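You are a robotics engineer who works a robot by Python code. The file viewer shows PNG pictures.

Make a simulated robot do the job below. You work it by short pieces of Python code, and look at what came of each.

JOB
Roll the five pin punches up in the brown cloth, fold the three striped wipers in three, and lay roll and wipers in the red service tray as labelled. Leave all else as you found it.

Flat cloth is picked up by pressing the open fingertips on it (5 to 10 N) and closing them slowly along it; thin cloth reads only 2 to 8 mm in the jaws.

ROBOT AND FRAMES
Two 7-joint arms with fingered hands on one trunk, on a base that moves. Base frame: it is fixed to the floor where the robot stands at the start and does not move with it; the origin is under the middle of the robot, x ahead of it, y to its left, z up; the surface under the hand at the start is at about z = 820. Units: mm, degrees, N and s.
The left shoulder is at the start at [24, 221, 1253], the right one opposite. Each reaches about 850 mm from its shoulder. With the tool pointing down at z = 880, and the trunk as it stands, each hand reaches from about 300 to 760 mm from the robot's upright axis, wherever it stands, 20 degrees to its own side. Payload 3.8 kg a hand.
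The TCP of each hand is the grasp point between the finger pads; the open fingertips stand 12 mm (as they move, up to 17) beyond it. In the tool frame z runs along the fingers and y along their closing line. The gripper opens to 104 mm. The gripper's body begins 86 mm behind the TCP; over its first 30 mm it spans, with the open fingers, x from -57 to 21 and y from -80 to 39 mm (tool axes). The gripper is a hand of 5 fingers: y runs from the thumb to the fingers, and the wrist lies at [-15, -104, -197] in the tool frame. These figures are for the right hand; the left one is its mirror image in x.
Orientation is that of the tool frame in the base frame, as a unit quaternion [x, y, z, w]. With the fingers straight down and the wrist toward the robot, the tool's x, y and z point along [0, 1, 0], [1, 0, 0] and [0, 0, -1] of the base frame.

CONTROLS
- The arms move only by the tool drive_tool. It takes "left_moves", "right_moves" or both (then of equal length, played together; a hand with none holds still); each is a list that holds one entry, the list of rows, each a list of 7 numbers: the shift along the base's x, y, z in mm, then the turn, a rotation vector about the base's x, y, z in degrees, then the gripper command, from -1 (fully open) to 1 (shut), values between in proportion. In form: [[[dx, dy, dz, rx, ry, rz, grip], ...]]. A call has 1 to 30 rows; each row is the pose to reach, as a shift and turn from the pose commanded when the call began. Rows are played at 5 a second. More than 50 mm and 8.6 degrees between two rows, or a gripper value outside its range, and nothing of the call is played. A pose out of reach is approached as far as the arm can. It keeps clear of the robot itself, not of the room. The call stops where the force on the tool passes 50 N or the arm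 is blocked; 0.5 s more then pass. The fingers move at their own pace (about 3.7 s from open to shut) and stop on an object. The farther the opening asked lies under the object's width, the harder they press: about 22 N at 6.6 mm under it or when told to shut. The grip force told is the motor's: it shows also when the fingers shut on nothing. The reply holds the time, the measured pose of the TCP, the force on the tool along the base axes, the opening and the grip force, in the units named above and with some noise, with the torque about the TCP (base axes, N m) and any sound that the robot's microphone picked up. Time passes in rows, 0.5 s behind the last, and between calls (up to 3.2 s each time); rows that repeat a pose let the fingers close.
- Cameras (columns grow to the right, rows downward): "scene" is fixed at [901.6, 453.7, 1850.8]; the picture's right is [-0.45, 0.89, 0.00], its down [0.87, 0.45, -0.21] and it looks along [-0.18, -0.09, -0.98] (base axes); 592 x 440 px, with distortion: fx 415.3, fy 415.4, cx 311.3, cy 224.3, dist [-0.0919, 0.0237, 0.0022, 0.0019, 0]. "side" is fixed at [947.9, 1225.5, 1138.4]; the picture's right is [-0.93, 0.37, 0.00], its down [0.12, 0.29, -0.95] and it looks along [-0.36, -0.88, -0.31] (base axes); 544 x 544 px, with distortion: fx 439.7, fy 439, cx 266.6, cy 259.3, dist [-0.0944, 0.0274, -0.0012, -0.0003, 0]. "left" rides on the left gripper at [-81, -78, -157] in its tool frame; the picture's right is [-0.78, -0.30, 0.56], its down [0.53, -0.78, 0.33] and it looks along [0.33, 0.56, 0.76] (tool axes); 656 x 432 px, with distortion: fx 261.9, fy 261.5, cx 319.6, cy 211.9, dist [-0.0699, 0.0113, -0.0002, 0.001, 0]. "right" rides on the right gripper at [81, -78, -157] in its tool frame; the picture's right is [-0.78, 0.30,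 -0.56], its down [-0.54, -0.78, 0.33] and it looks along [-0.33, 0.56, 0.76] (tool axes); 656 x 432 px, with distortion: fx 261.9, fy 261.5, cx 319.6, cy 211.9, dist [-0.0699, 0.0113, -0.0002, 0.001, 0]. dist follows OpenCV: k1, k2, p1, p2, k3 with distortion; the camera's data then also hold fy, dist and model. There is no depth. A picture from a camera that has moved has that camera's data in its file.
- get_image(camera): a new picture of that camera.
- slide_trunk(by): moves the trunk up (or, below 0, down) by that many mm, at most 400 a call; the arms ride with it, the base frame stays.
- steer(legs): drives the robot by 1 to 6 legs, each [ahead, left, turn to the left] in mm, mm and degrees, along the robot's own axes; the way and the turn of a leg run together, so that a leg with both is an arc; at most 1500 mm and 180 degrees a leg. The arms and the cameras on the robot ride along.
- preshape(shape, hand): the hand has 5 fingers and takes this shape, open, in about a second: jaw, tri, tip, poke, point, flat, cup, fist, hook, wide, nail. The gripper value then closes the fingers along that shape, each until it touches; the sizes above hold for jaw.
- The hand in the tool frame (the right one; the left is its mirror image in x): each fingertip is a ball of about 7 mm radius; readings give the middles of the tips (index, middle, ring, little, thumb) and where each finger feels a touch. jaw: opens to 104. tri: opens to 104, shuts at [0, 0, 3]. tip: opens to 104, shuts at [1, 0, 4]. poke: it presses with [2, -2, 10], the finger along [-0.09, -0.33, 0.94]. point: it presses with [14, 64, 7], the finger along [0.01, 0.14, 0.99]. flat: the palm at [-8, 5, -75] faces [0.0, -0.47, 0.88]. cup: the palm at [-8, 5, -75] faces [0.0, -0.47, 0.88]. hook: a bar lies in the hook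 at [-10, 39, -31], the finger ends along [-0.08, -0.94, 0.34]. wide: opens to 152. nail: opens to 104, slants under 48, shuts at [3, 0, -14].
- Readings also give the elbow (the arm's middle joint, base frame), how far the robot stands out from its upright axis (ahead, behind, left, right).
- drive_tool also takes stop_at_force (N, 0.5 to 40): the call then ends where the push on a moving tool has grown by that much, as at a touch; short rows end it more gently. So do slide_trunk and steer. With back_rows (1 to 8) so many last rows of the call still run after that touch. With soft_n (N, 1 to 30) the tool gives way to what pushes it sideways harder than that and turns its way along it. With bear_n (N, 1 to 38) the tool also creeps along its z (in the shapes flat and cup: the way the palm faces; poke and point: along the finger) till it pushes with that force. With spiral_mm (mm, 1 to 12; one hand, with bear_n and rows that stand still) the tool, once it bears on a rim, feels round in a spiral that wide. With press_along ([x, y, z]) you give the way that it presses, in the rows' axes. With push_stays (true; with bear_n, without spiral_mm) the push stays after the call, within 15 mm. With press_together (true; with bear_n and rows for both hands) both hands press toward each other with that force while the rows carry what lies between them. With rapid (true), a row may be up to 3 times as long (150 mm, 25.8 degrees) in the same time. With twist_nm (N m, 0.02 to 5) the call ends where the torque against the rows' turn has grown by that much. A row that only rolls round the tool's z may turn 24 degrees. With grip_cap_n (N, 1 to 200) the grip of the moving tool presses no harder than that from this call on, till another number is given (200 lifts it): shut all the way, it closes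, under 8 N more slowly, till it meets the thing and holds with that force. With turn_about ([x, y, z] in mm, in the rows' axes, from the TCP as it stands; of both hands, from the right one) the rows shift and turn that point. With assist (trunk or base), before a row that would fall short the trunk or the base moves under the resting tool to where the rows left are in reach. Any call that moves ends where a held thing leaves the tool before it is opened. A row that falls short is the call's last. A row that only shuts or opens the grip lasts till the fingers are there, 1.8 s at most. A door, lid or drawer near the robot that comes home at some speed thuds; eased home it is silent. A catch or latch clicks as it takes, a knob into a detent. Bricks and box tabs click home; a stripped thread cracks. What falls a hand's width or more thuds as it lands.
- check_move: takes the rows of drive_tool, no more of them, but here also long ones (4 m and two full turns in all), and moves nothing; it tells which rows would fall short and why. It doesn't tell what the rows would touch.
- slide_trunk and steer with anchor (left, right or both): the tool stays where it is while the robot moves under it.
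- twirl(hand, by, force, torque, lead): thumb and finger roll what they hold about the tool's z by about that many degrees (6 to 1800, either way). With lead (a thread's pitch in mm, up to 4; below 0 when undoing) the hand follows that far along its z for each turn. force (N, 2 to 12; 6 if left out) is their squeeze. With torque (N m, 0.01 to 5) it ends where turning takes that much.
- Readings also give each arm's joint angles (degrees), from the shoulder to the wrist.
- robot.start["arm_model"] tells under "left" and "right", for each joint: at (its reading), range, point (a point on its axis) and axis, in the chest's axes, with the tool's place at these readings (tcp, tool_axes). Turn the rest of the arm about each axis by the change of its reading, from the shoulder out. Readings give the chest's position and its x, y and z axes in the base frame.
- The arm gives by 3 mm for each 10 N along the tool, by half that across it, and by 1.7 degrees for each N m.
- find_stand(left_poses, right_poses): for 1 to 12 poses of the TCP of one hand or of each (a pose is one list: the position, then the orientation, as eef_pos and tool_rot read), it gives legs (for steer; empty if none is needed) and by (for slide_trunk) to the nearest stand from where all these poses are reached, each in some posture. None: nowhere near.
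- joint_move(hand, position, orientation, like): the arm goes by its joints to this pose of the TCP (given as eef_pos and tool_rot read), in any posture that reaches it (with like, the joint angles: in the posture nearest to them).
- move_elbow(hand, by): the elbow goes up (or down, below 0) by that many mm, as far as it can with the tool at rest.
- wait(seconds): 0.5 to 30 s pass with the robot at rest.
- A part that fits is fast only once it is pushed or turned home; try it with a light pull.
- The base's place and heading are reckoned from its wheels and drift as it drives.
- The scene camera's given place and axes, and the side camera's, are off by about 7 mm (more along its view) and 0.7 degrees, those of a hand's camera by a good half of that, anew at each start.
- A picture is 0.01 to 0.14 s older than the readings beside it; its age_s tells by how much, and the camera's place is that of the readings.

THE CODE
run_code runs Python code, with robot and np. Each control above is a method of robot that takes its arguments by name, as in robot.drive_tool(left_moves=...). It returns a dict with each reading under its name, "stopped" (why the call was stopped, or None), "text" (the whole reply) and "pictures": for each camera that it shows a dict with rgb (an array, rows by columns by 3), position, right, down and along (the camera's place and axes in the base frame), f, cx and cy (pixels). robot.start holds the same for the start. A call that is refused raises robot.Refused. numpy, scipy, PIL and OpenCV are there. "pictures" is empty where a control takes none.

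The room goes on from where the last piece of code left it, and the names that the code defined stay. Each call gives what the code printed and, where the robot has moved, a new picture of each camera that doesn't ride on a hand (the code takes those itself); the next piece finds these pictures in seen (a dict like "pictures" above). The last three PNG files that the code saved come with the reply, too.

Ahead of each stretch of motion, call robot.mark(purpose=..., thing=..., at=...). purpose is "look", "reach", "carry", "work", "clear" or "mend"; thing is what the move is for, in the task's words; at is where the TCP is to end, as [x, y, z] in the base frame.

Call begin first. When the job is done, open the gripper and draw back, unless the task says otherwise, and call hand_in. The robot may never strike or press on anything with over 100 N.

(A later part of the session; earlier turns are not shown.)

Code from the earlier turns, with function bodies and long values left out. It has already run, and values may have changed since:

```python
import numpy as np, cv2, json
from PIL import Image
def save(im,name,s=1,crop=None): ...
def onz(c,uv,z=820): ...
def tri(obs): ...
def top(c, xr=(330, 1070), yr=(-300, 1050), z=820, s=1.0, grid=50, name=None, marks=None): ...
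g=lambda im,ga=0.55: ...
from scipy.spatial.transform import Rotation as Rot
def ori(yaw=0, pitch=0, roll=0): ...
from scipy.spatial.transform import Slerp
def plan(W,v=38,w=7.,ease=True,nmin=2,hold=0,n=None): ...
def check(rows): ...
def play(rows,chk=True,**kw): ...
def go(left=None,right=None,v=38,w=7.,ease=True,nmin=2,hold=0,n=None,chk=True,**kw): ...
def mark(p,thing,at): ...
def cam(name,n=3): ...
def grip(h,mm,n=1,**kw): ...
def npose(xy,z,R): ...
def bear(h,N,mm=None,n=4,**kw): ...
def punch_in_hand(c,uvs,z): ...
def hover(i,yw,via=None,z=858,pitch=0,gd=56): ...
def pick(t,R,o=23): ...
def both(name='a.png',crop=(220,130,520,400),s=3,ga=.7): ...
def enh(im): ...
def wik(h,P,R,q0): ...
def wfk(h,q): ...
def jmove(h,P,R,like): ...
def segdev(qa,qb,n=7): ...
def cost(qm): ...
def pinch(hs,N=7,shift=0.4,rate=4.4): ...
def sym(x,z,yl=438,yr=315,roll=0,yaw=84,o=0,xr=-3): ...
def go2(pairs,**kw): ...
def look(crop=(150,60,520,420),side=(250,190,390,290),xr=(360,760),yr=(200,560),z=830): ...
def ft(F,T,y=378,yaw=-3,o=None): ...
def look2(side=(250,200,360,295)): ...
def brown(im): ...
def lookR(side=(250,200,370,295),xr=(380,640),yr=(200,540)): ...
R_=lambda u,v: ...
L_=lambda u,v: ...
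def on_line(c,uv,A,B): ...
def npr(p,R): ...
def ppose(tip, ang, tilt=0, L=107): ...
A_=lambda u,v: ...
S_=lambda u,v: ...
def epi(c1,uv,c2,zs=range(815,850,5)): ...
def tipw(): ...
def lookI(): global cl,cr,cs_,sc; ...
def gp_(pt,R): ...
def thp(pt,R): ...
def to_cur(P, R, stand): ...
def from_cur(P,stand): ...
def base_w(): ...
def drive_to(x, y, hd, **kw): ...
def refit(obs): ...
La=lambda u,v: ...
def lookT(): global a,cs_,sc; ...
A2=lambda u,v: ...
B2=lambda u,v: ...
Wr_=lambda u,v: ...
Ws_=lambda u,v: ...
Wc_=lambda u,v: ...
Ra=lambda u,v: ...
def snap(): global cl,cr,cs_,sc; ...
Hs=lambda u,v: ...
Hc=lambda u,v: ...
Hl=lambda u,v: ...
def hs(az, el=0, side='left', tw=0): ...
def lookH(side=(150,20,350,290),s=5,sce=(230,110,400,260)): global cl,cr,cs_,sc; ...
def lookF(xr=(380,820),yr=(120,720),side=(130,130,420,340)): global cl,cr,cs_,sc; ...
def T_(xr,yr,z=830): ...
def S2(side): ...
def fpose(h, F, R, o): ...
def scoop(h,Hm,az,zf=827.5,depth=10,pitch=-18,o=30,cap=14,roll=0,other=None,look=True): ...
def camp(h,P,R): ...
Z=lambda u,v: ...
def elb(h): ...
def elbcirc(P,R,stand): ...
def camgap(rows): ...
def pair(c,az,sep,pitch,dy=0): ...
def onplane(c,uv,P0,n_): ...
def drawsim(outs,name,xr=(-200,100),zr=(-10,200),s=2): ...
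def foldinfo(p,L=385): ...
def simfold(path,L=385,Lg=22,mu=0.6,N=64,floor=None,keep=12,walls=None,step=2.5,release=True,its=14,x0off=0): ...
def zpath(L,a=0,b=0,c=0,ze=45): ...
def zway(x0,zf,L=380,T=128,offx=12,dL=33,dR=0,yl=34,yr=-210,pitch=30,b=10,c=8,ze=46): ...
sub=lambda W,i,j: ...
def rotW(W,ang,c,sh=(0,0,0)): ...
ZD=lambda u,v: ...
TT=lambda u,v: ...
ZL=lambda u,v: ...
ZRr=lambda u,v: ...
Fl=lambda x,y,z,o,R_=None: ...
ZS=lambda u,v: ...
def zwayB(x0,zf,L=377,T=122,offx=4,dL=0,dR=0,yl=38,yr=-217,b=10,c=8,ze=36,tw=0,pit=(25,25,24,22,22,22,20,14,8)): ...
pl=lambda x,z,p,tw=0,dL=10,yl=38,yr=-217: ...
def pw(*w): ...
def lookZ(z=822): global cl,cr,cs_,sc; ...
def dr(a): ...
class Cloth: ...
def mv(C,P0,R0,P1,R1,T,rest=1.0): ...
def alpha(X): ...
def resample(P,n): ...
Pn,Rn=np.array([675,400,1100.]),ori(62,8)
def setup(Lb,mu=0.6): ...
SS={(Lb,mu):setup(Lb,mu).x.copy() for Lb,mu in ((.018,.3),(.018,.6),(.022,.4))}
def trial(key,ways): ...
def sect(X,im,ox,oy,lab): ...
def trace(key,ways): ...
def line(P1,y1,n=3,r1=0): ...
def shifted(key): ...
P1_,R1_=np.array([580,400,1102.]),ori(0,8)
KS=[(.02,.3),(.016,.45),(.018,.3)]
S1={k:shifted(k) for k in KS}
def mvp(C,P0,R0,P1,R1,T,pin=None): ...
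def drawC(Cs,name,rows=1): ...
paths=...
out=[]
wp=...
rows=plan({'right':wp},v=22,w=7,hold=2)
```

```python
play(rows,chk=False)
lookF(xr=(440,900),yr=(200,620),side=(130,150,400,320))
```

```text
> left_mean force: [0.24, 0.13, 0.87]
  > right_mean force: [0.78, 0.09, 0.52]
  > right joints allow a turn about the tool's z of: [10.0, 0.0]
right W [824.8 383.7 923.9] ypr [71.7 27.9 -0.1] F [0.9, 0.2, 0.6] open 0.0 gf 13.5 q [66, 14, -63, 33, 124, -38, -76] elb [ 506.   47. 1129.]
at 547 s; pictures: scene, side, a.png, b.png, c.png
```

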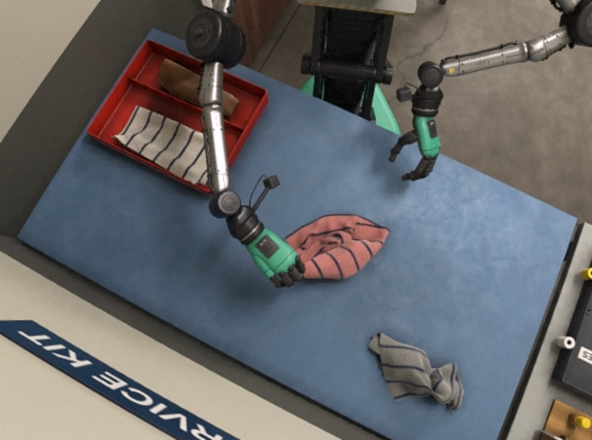

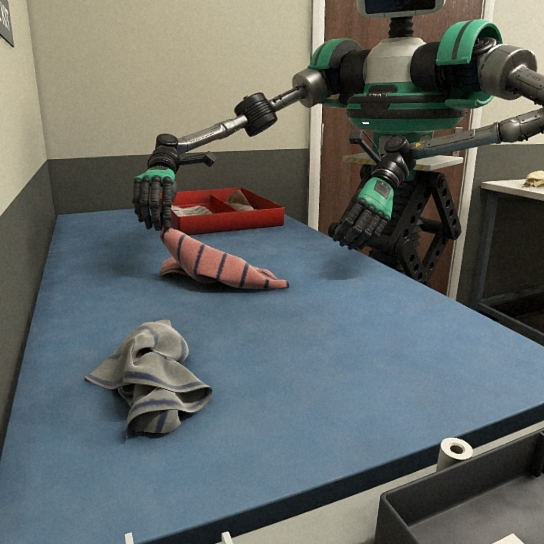

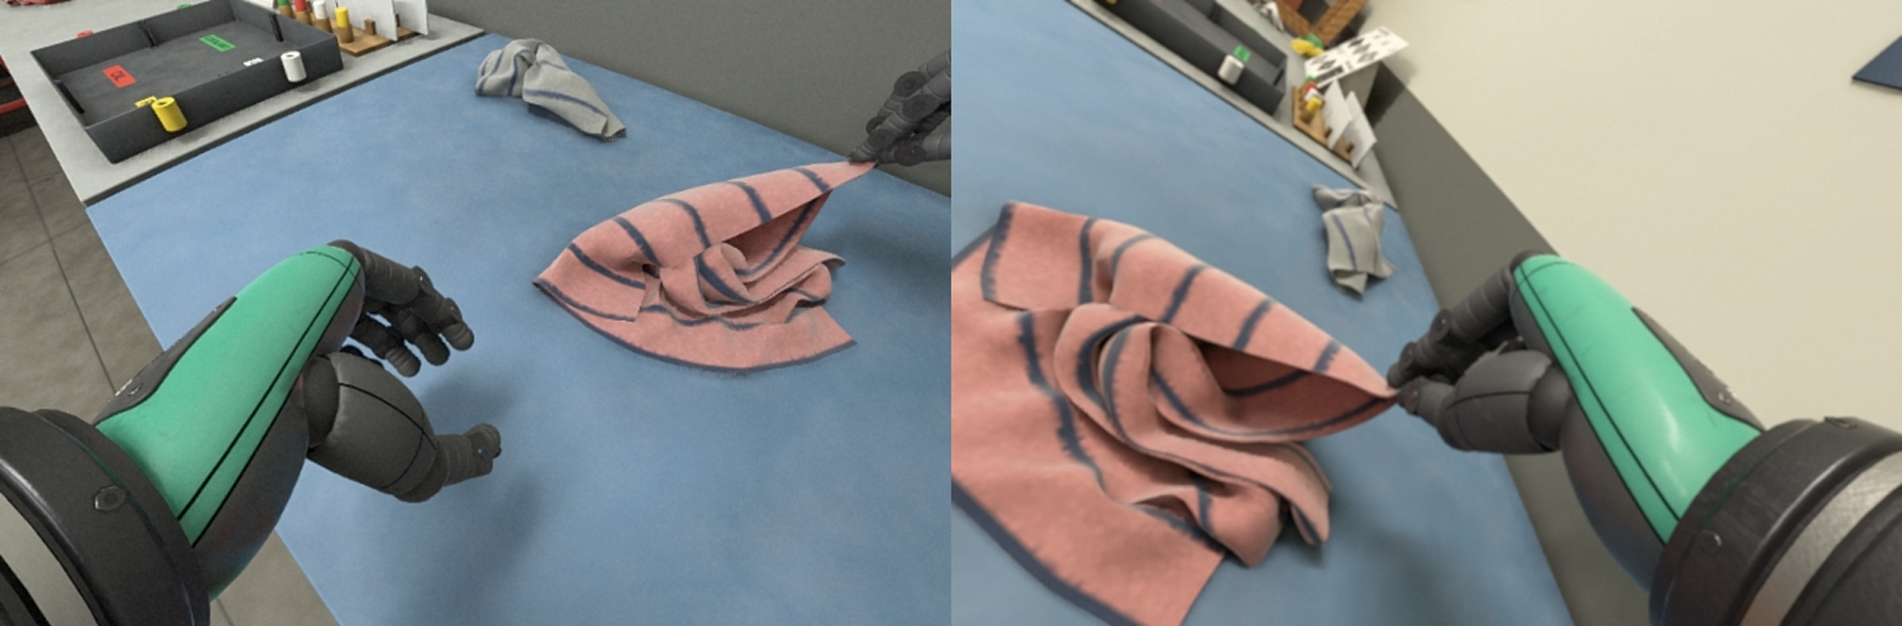

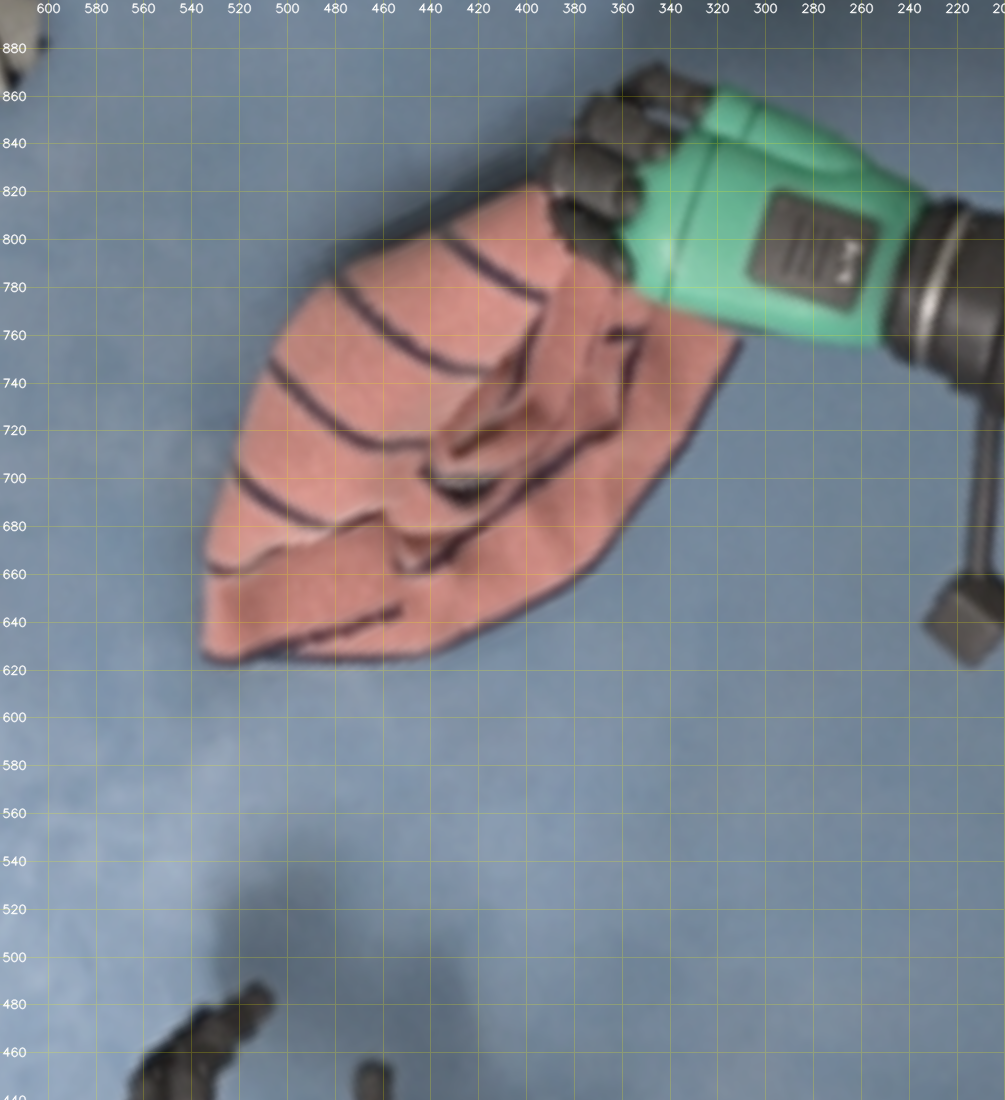

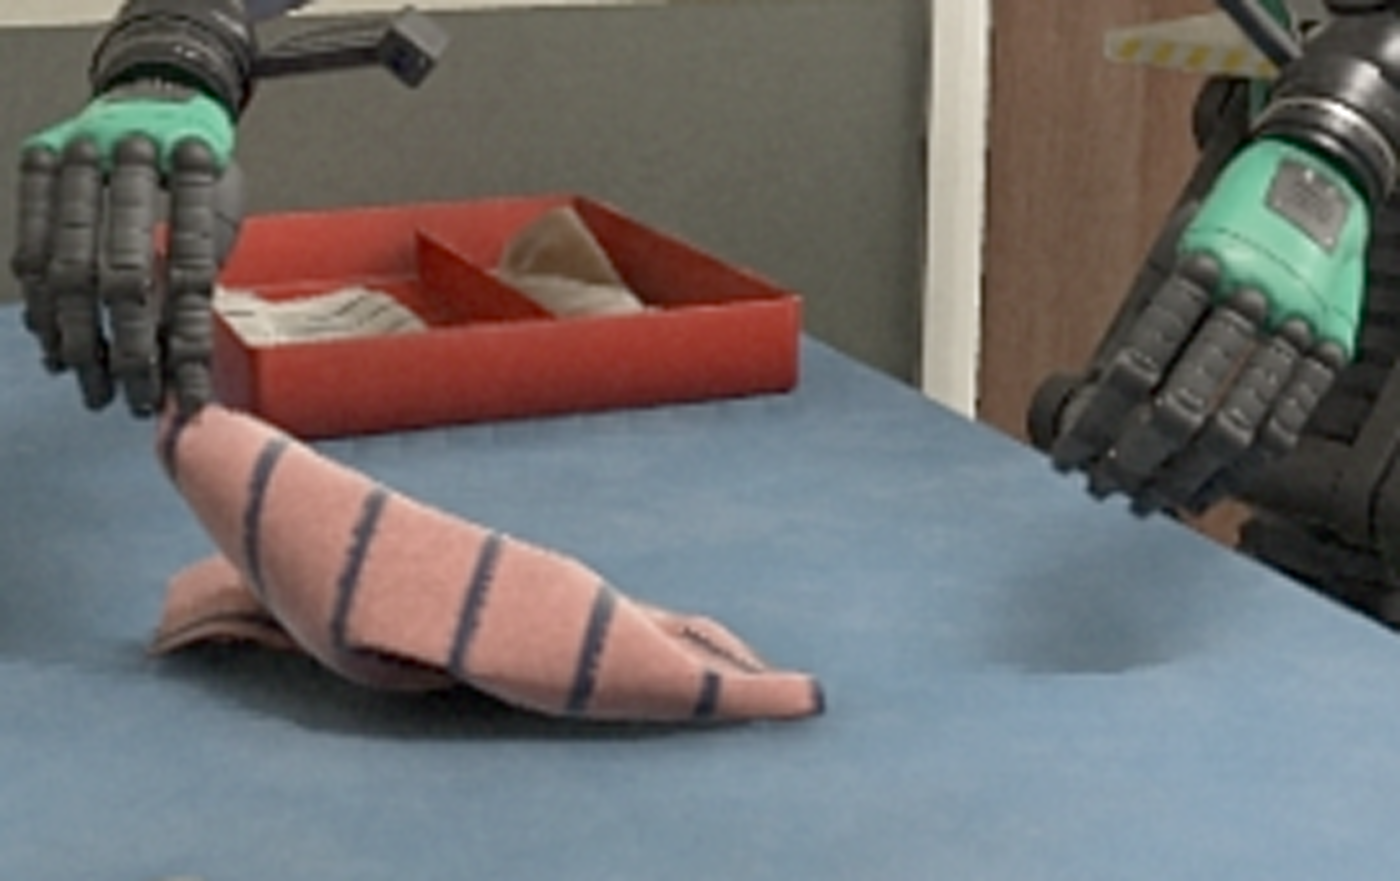

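```python
cl=cam('left',4); cr=cam('right',4); sc=cam('scene',4)
save(g(cl['rgb'],.7),'a.png',10,crop=(380,150,510,250))
save(g(cr['rgb'],.7),'b.png',8,crop=(0,140,160,270))
top(dict(sc,rgb=g(sc['rgb'],.7)),xr=(600,760),yr=(400,560),z=825,s=6,grid=10,name='c.png')
```

```text
at 547 s; pictures: a.png, b.png, c.png
```

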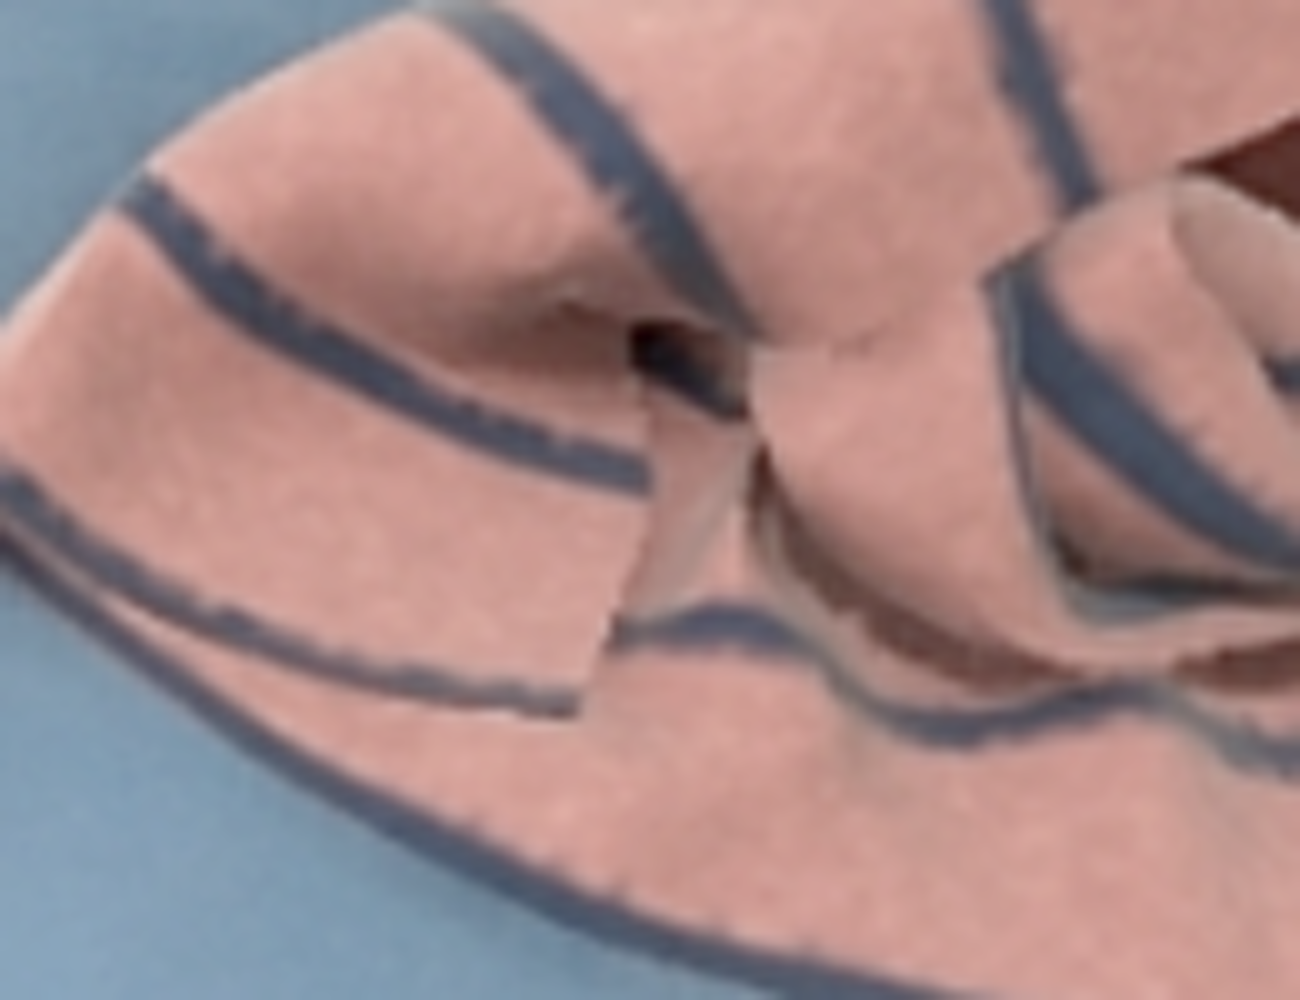

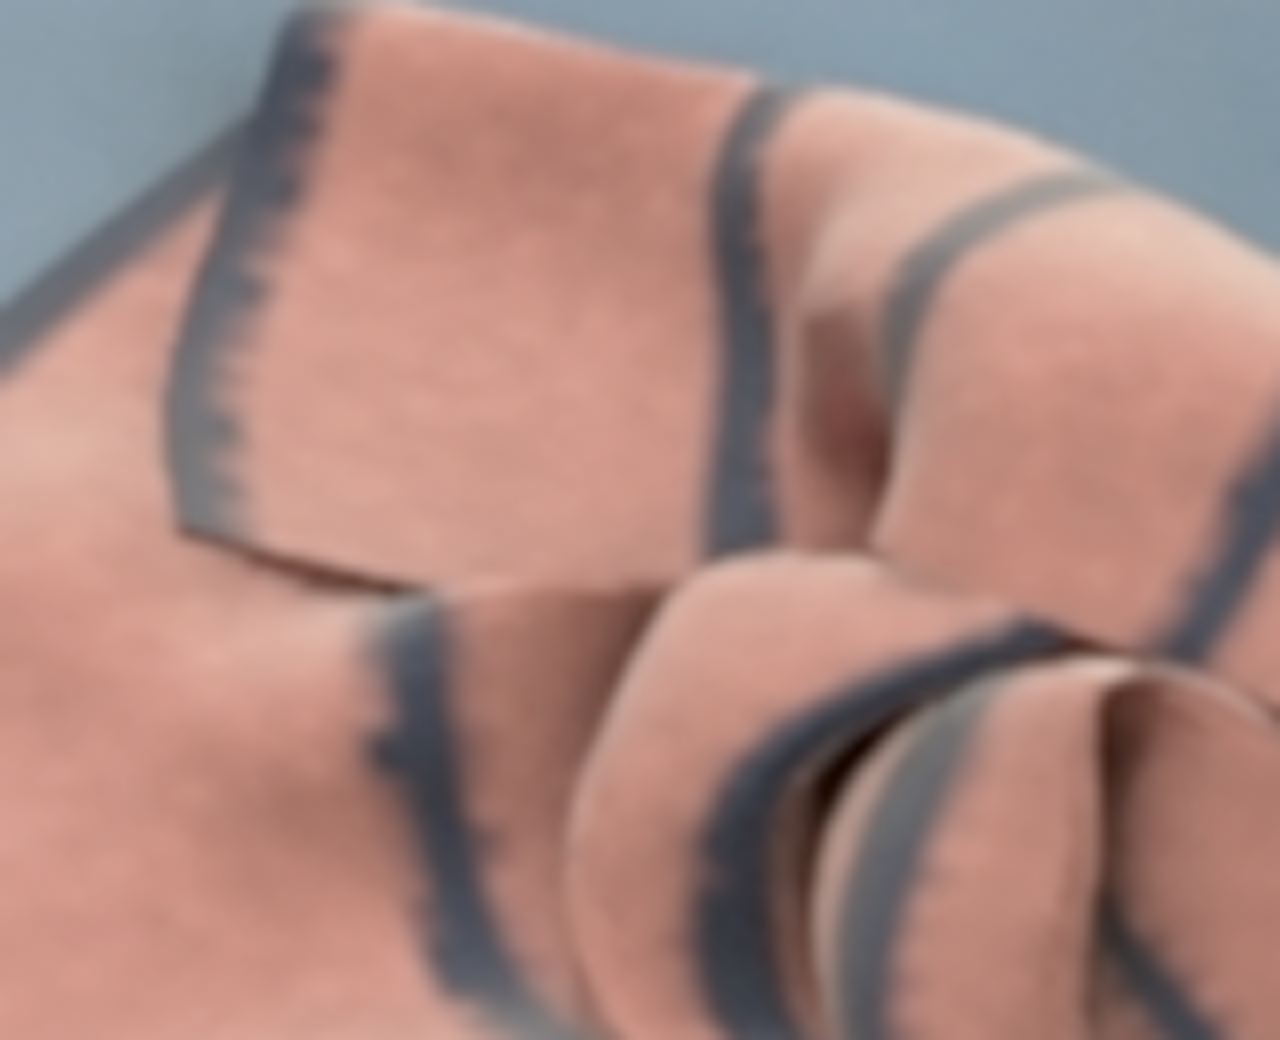

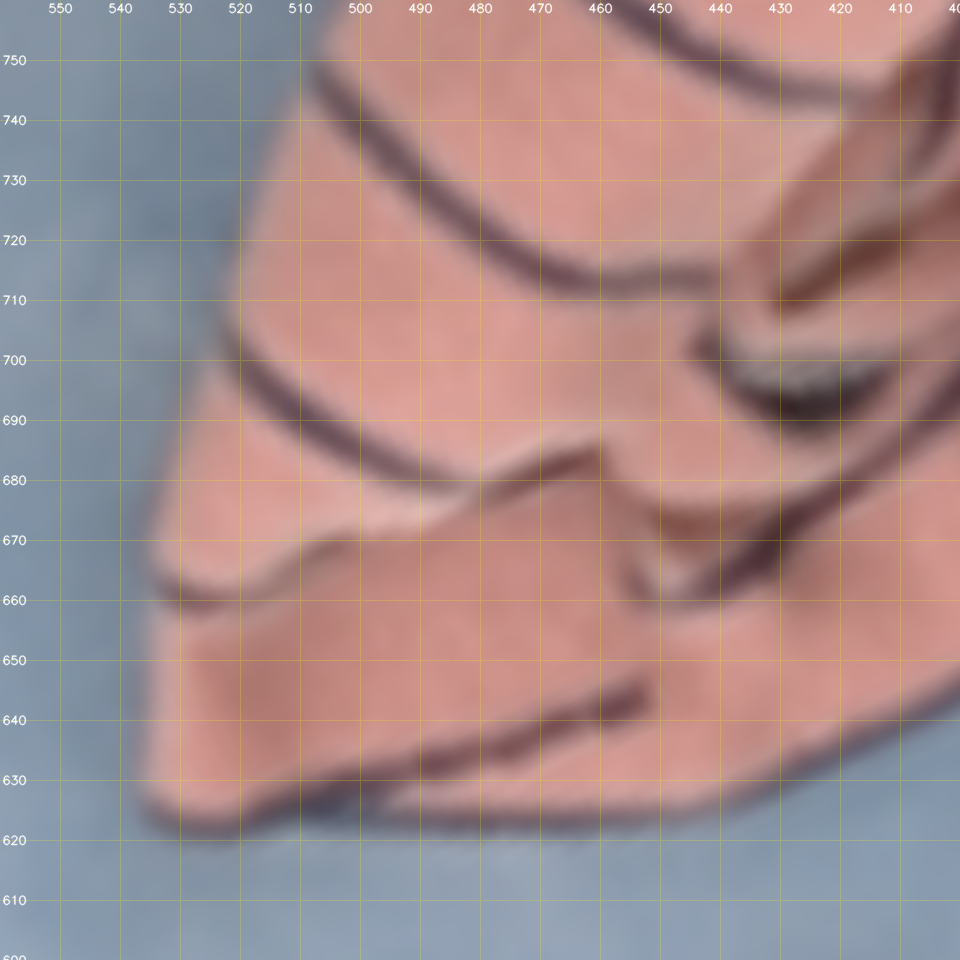

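```python
L=lambda x,y:(380+x/10-.5,150+y/10-.5); Rr=lambda x,y:(x/8-.5,140+y/8-.5)
print('N',tri([(cl,L(578,718)),(cr,Rr(178,528))]))
print('lower stripe/hem',tri([(cl,L(612,635)),(cr,Rr(410,597))]))
print('stripe1 end',tri([(cl,L(650,478)),(cr,Rr(740,575))]))
print('blue corner',tri([(cl,(857/1.45,343/1.45)),(cr,((1178-951)/1.45,632/1.45))]))
print('stripe1 end by scene',[onz(cl,L(650,478),z) for z in (820,830,840)])
print('edge mid',[onz(cl,L(300,675),z) for z in (820,830,840)])
print('edge end',[onz(cl,L(0,500),z) for z in (820,830,840)])
```

```text
N (array([642.8, 453.4, 820.9]), [array([-0.5, -2.2]), array([-3.9,  2.1])])
lower stripe/hem (array([659.5, 456.3, 817.1]), [array([-0.4, -2. ]), array([-3.3,  2. ])])
stripe1 end (array([682.1, 464.9, 821.6]), [array([-0.5, -3.4]), array([-4.8,  3.2])])
blue corner (array([758.4, 307.9, 813.6]), [array([-2.7, -5.4]), array([-9.2, 12.3])])
stripe1 end by scene [array([679.2, 462.1, 820. ]), array([669.3, 461.1, 830. ]), array([659.5, 460.1, 840. ])]
edge mid [array([624.8, 478.5, 820. ]), array([617.1, 476.8, 830. ]), array([609.4, 475.1, 840. ])]
edge end [array([622.4, 519. , 820. ]), array([614.8, 515.7, 830. ]), array([607.2, 512.4, 840. ])]
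at 547 s; pictures: none, as the robot has not moved
```

```python
mark('work','pink wiper',[775,400,1025])
go(right=[([775,400,1025],ori(72,12),None)],v=16,w=6,hold=2)
lookF(xr=(540,860),yr=(260,600),side=(150,140,350,310))
```

```text
> left_mean force: [0.2, 0.4, 1.07]
  > right_mean force: [0.95, 0.09, 0.33]
  > right joints allow a turn about the tool's z of: [10.0, -30.0]
right W [ 775.2  400.4 1025.1] ypr [72.2 12.3  0.2] F [1.1, 0.2, 0.3] open 0.0 gf 13.1 q [86, 23, -87, 59, 106, -41, -29] elb [ 533.   11. 1215.]
at 549 s; pictures: scene, side, a.png, b.png, c.png
```

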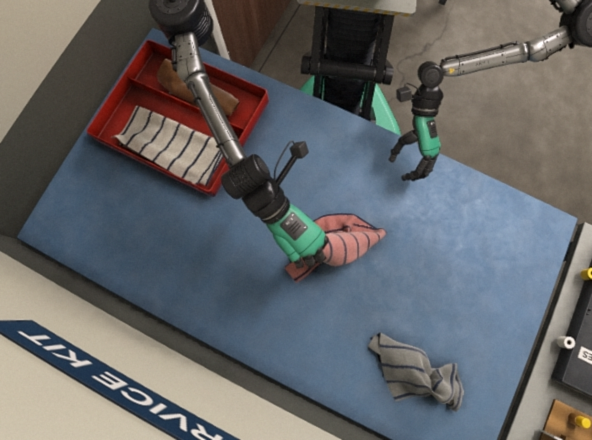

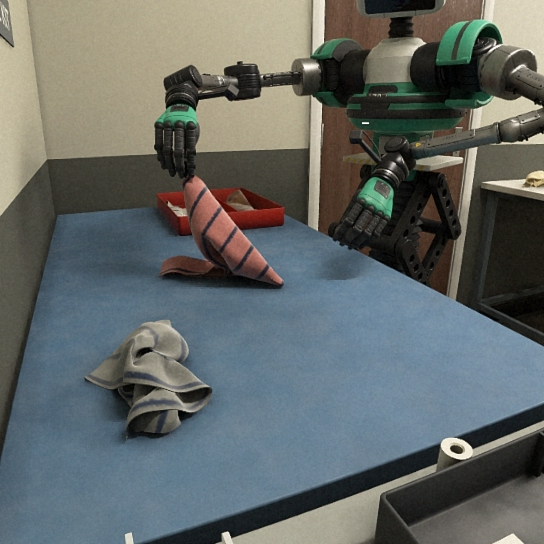

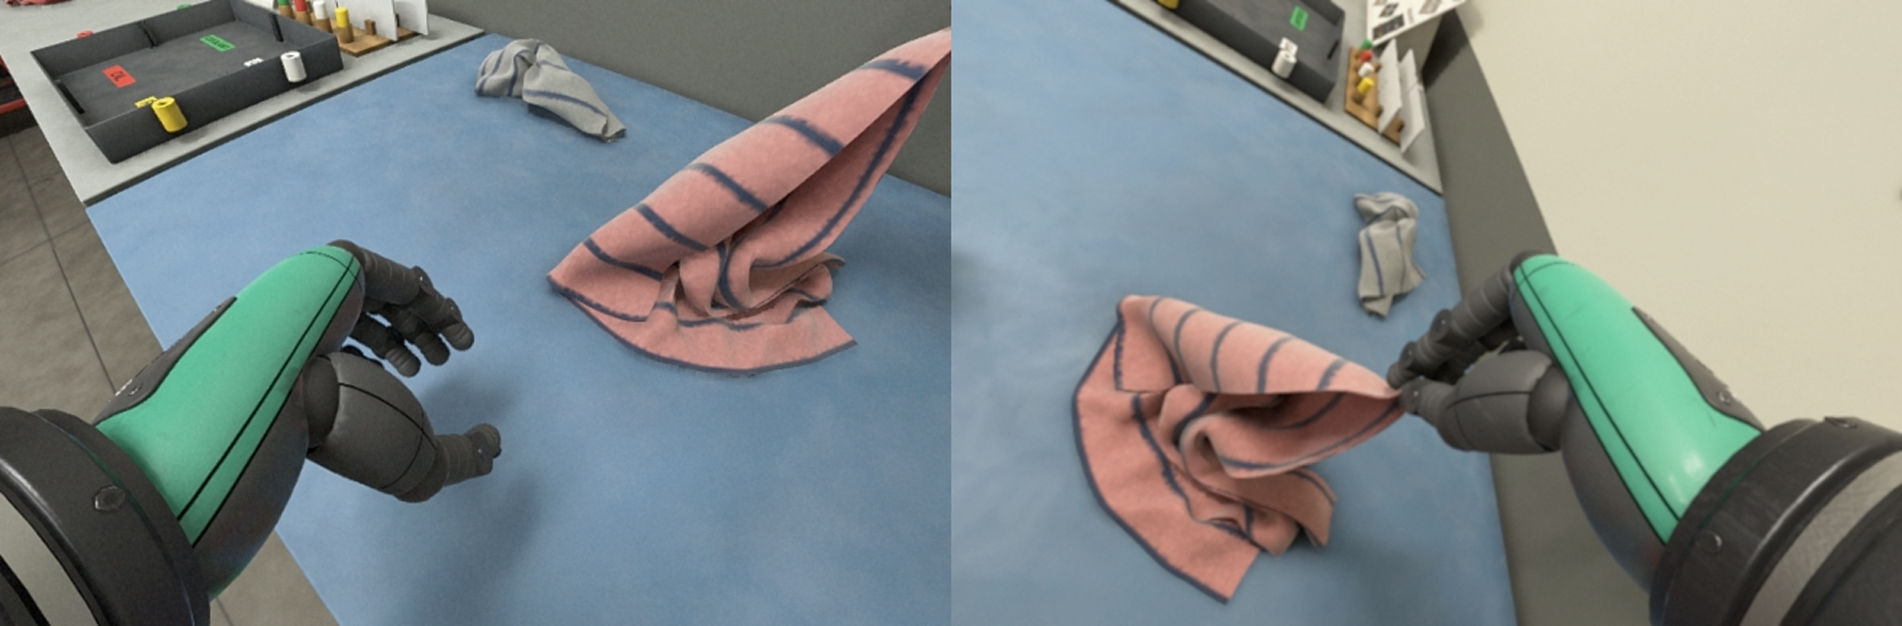

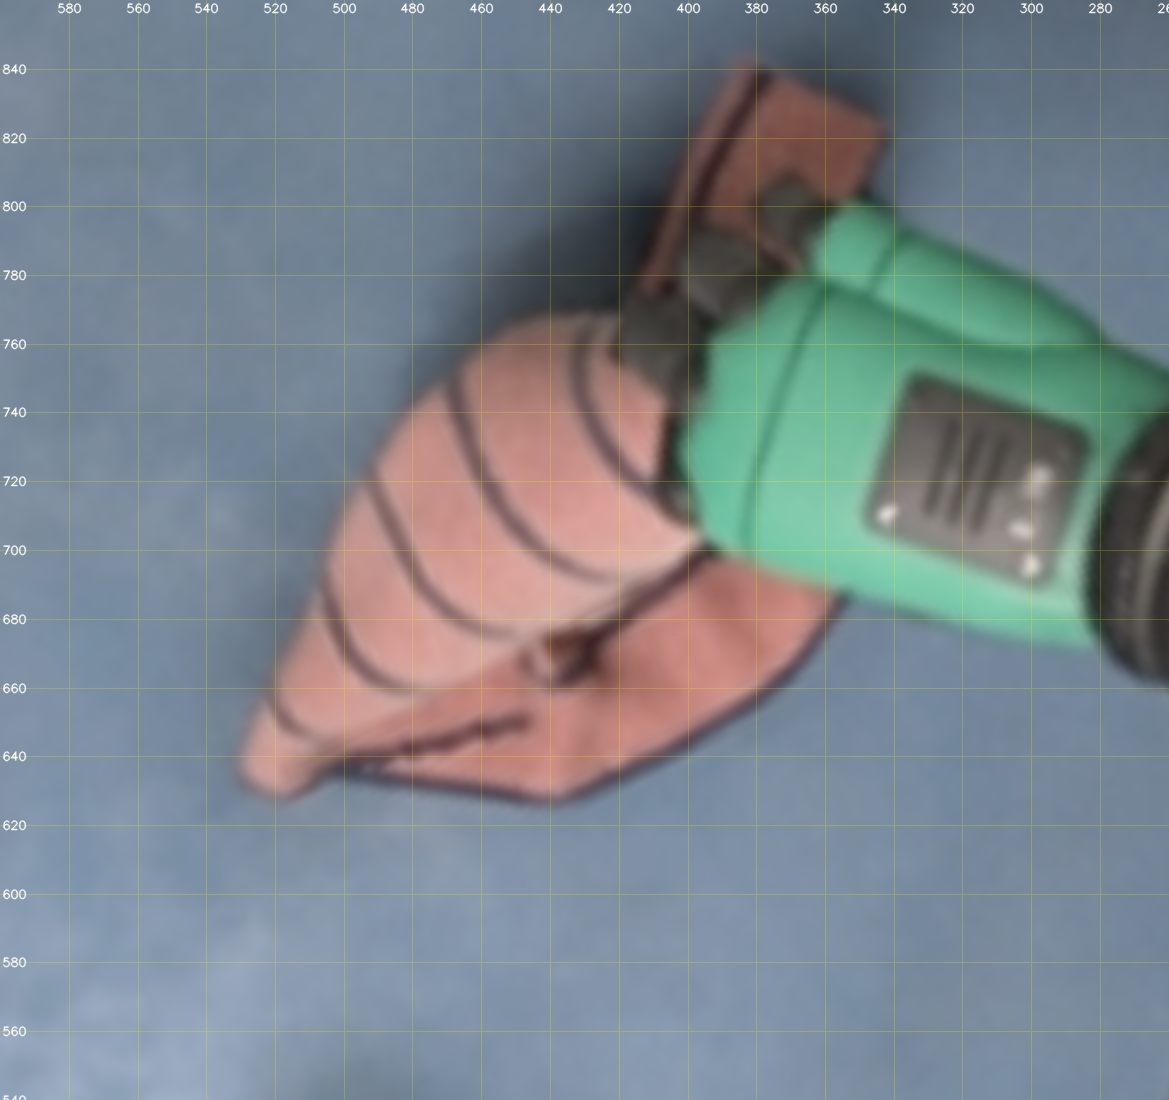

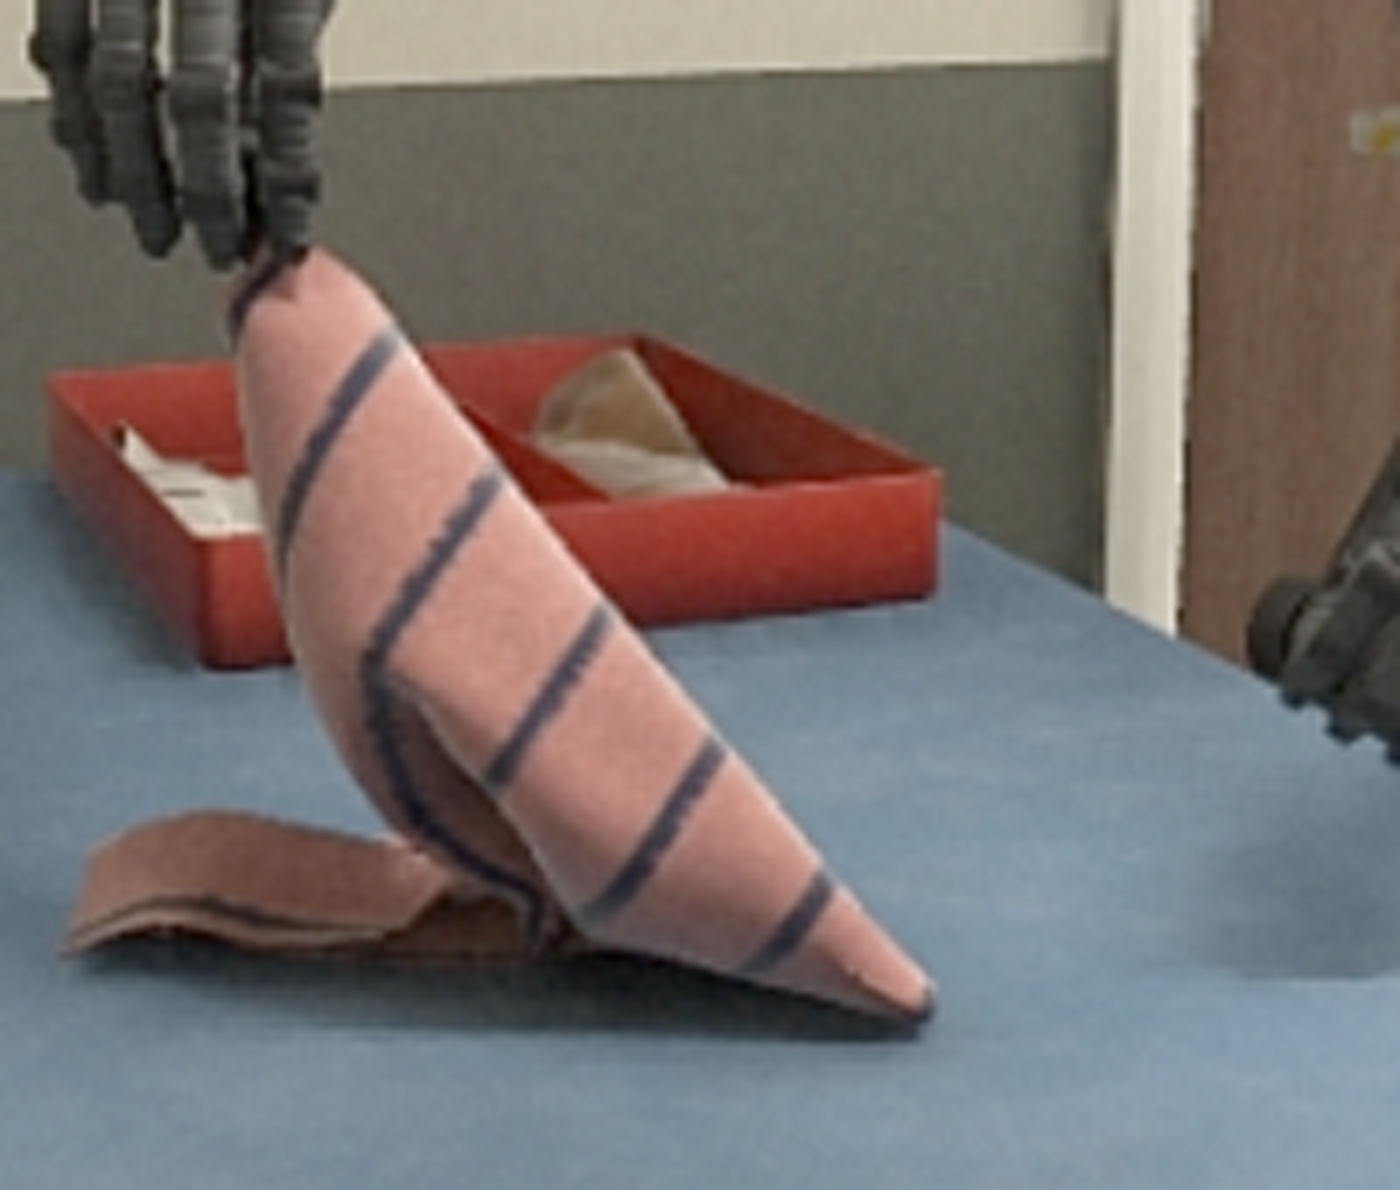

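```python
wp=[([730,410,1130],ori(55,16),None),([670,390,1240],ori(20,24),None),([630,370,1315],ori(-12,30),None)]
wl=[([480,480,930],ori(66,0,-42),None),([465,460,985],ori(74,0,-52),None),([460,440,1030],ori(80,0,-60),36)]
rows=plan({'right':wp,'left':wl},v=24,w=6,hold=6)
print(check(rows)); print(camgap(rows)[0].min())
```

```text
left hand would fall short: row 10, 11, 12, 13, 14, 15, 16, 17, 18, 19, 20, 21, 22, 23, 24 (row 10: joint 4 at its end (1 is at the shoulder); short by 11.0 mm and 2.0 degrees; the last pose is in reach with the trunk moved by 50.0 mm; with assist the robot looks for a place from which the rows are in reach)
246.0
at 549 s; pictures: scene, side
```

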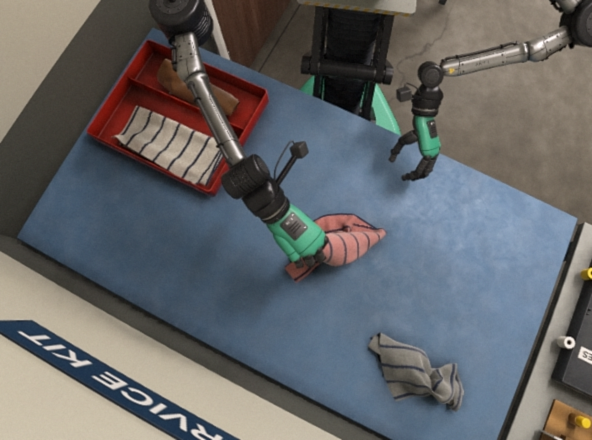

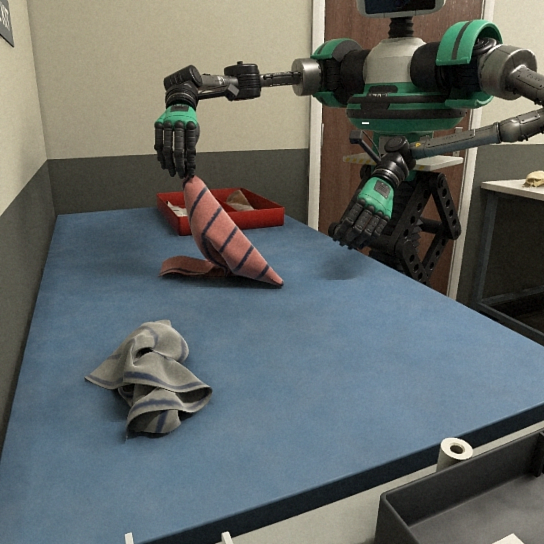

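```python
wp=[([755,410,1130],ori(55,16),None),([725,405,1240],ori(20,24),None),([700,400,1315],ori(-12,30),None)]
wl=[([505,480,925],ori(64,0,-40),None),([525,460,970],ori(70,0,-48),None),([545,440,1020],ori(76,0,-55),36)]
rows=plan({'right':wp,'left':wl},v=24,w=6,hold=6)
print(camgap(rows)[0].min())
mark('carry','pink wiper',[700,400,1315])
play(rows)
wait_=robot.wait(seconds=1.5)
lookF(xr=(540,860),yr=(260,600),side=(130,20,400,300))
```

```text
247.0
  > left_mean force: [0.47, 0.38, 1.52]
  > right_mean force: [0.86, 0.22, 0.4]
  > left joints allow a turn about the tool's z of: [160.0, -60.0]
  > right joints allow a turn about the tool's z of: [40.0, -140.0]
right W [ 699.8  400.1 1315. ] ypr [-12.1  29.9   0. ] F [1.0, 0.1, 0.4] open 0.0 gf 13.9 q [126, 3, -100, 74, 57, -99, 91] elb [ 472.   98. 1404.]
left W [ 545.2  440.3 1020.1] ypr [ 75.5   0.4 -55.3] F [0.7, 0.6, 1.5] open 36.7 gf 0.2 q [56, 48, -83, 136, -5, -97, 158] elb [ 200.  668. 1121.]
at 558 s; pictures: scene, side, a.png, b.png, c.png
```

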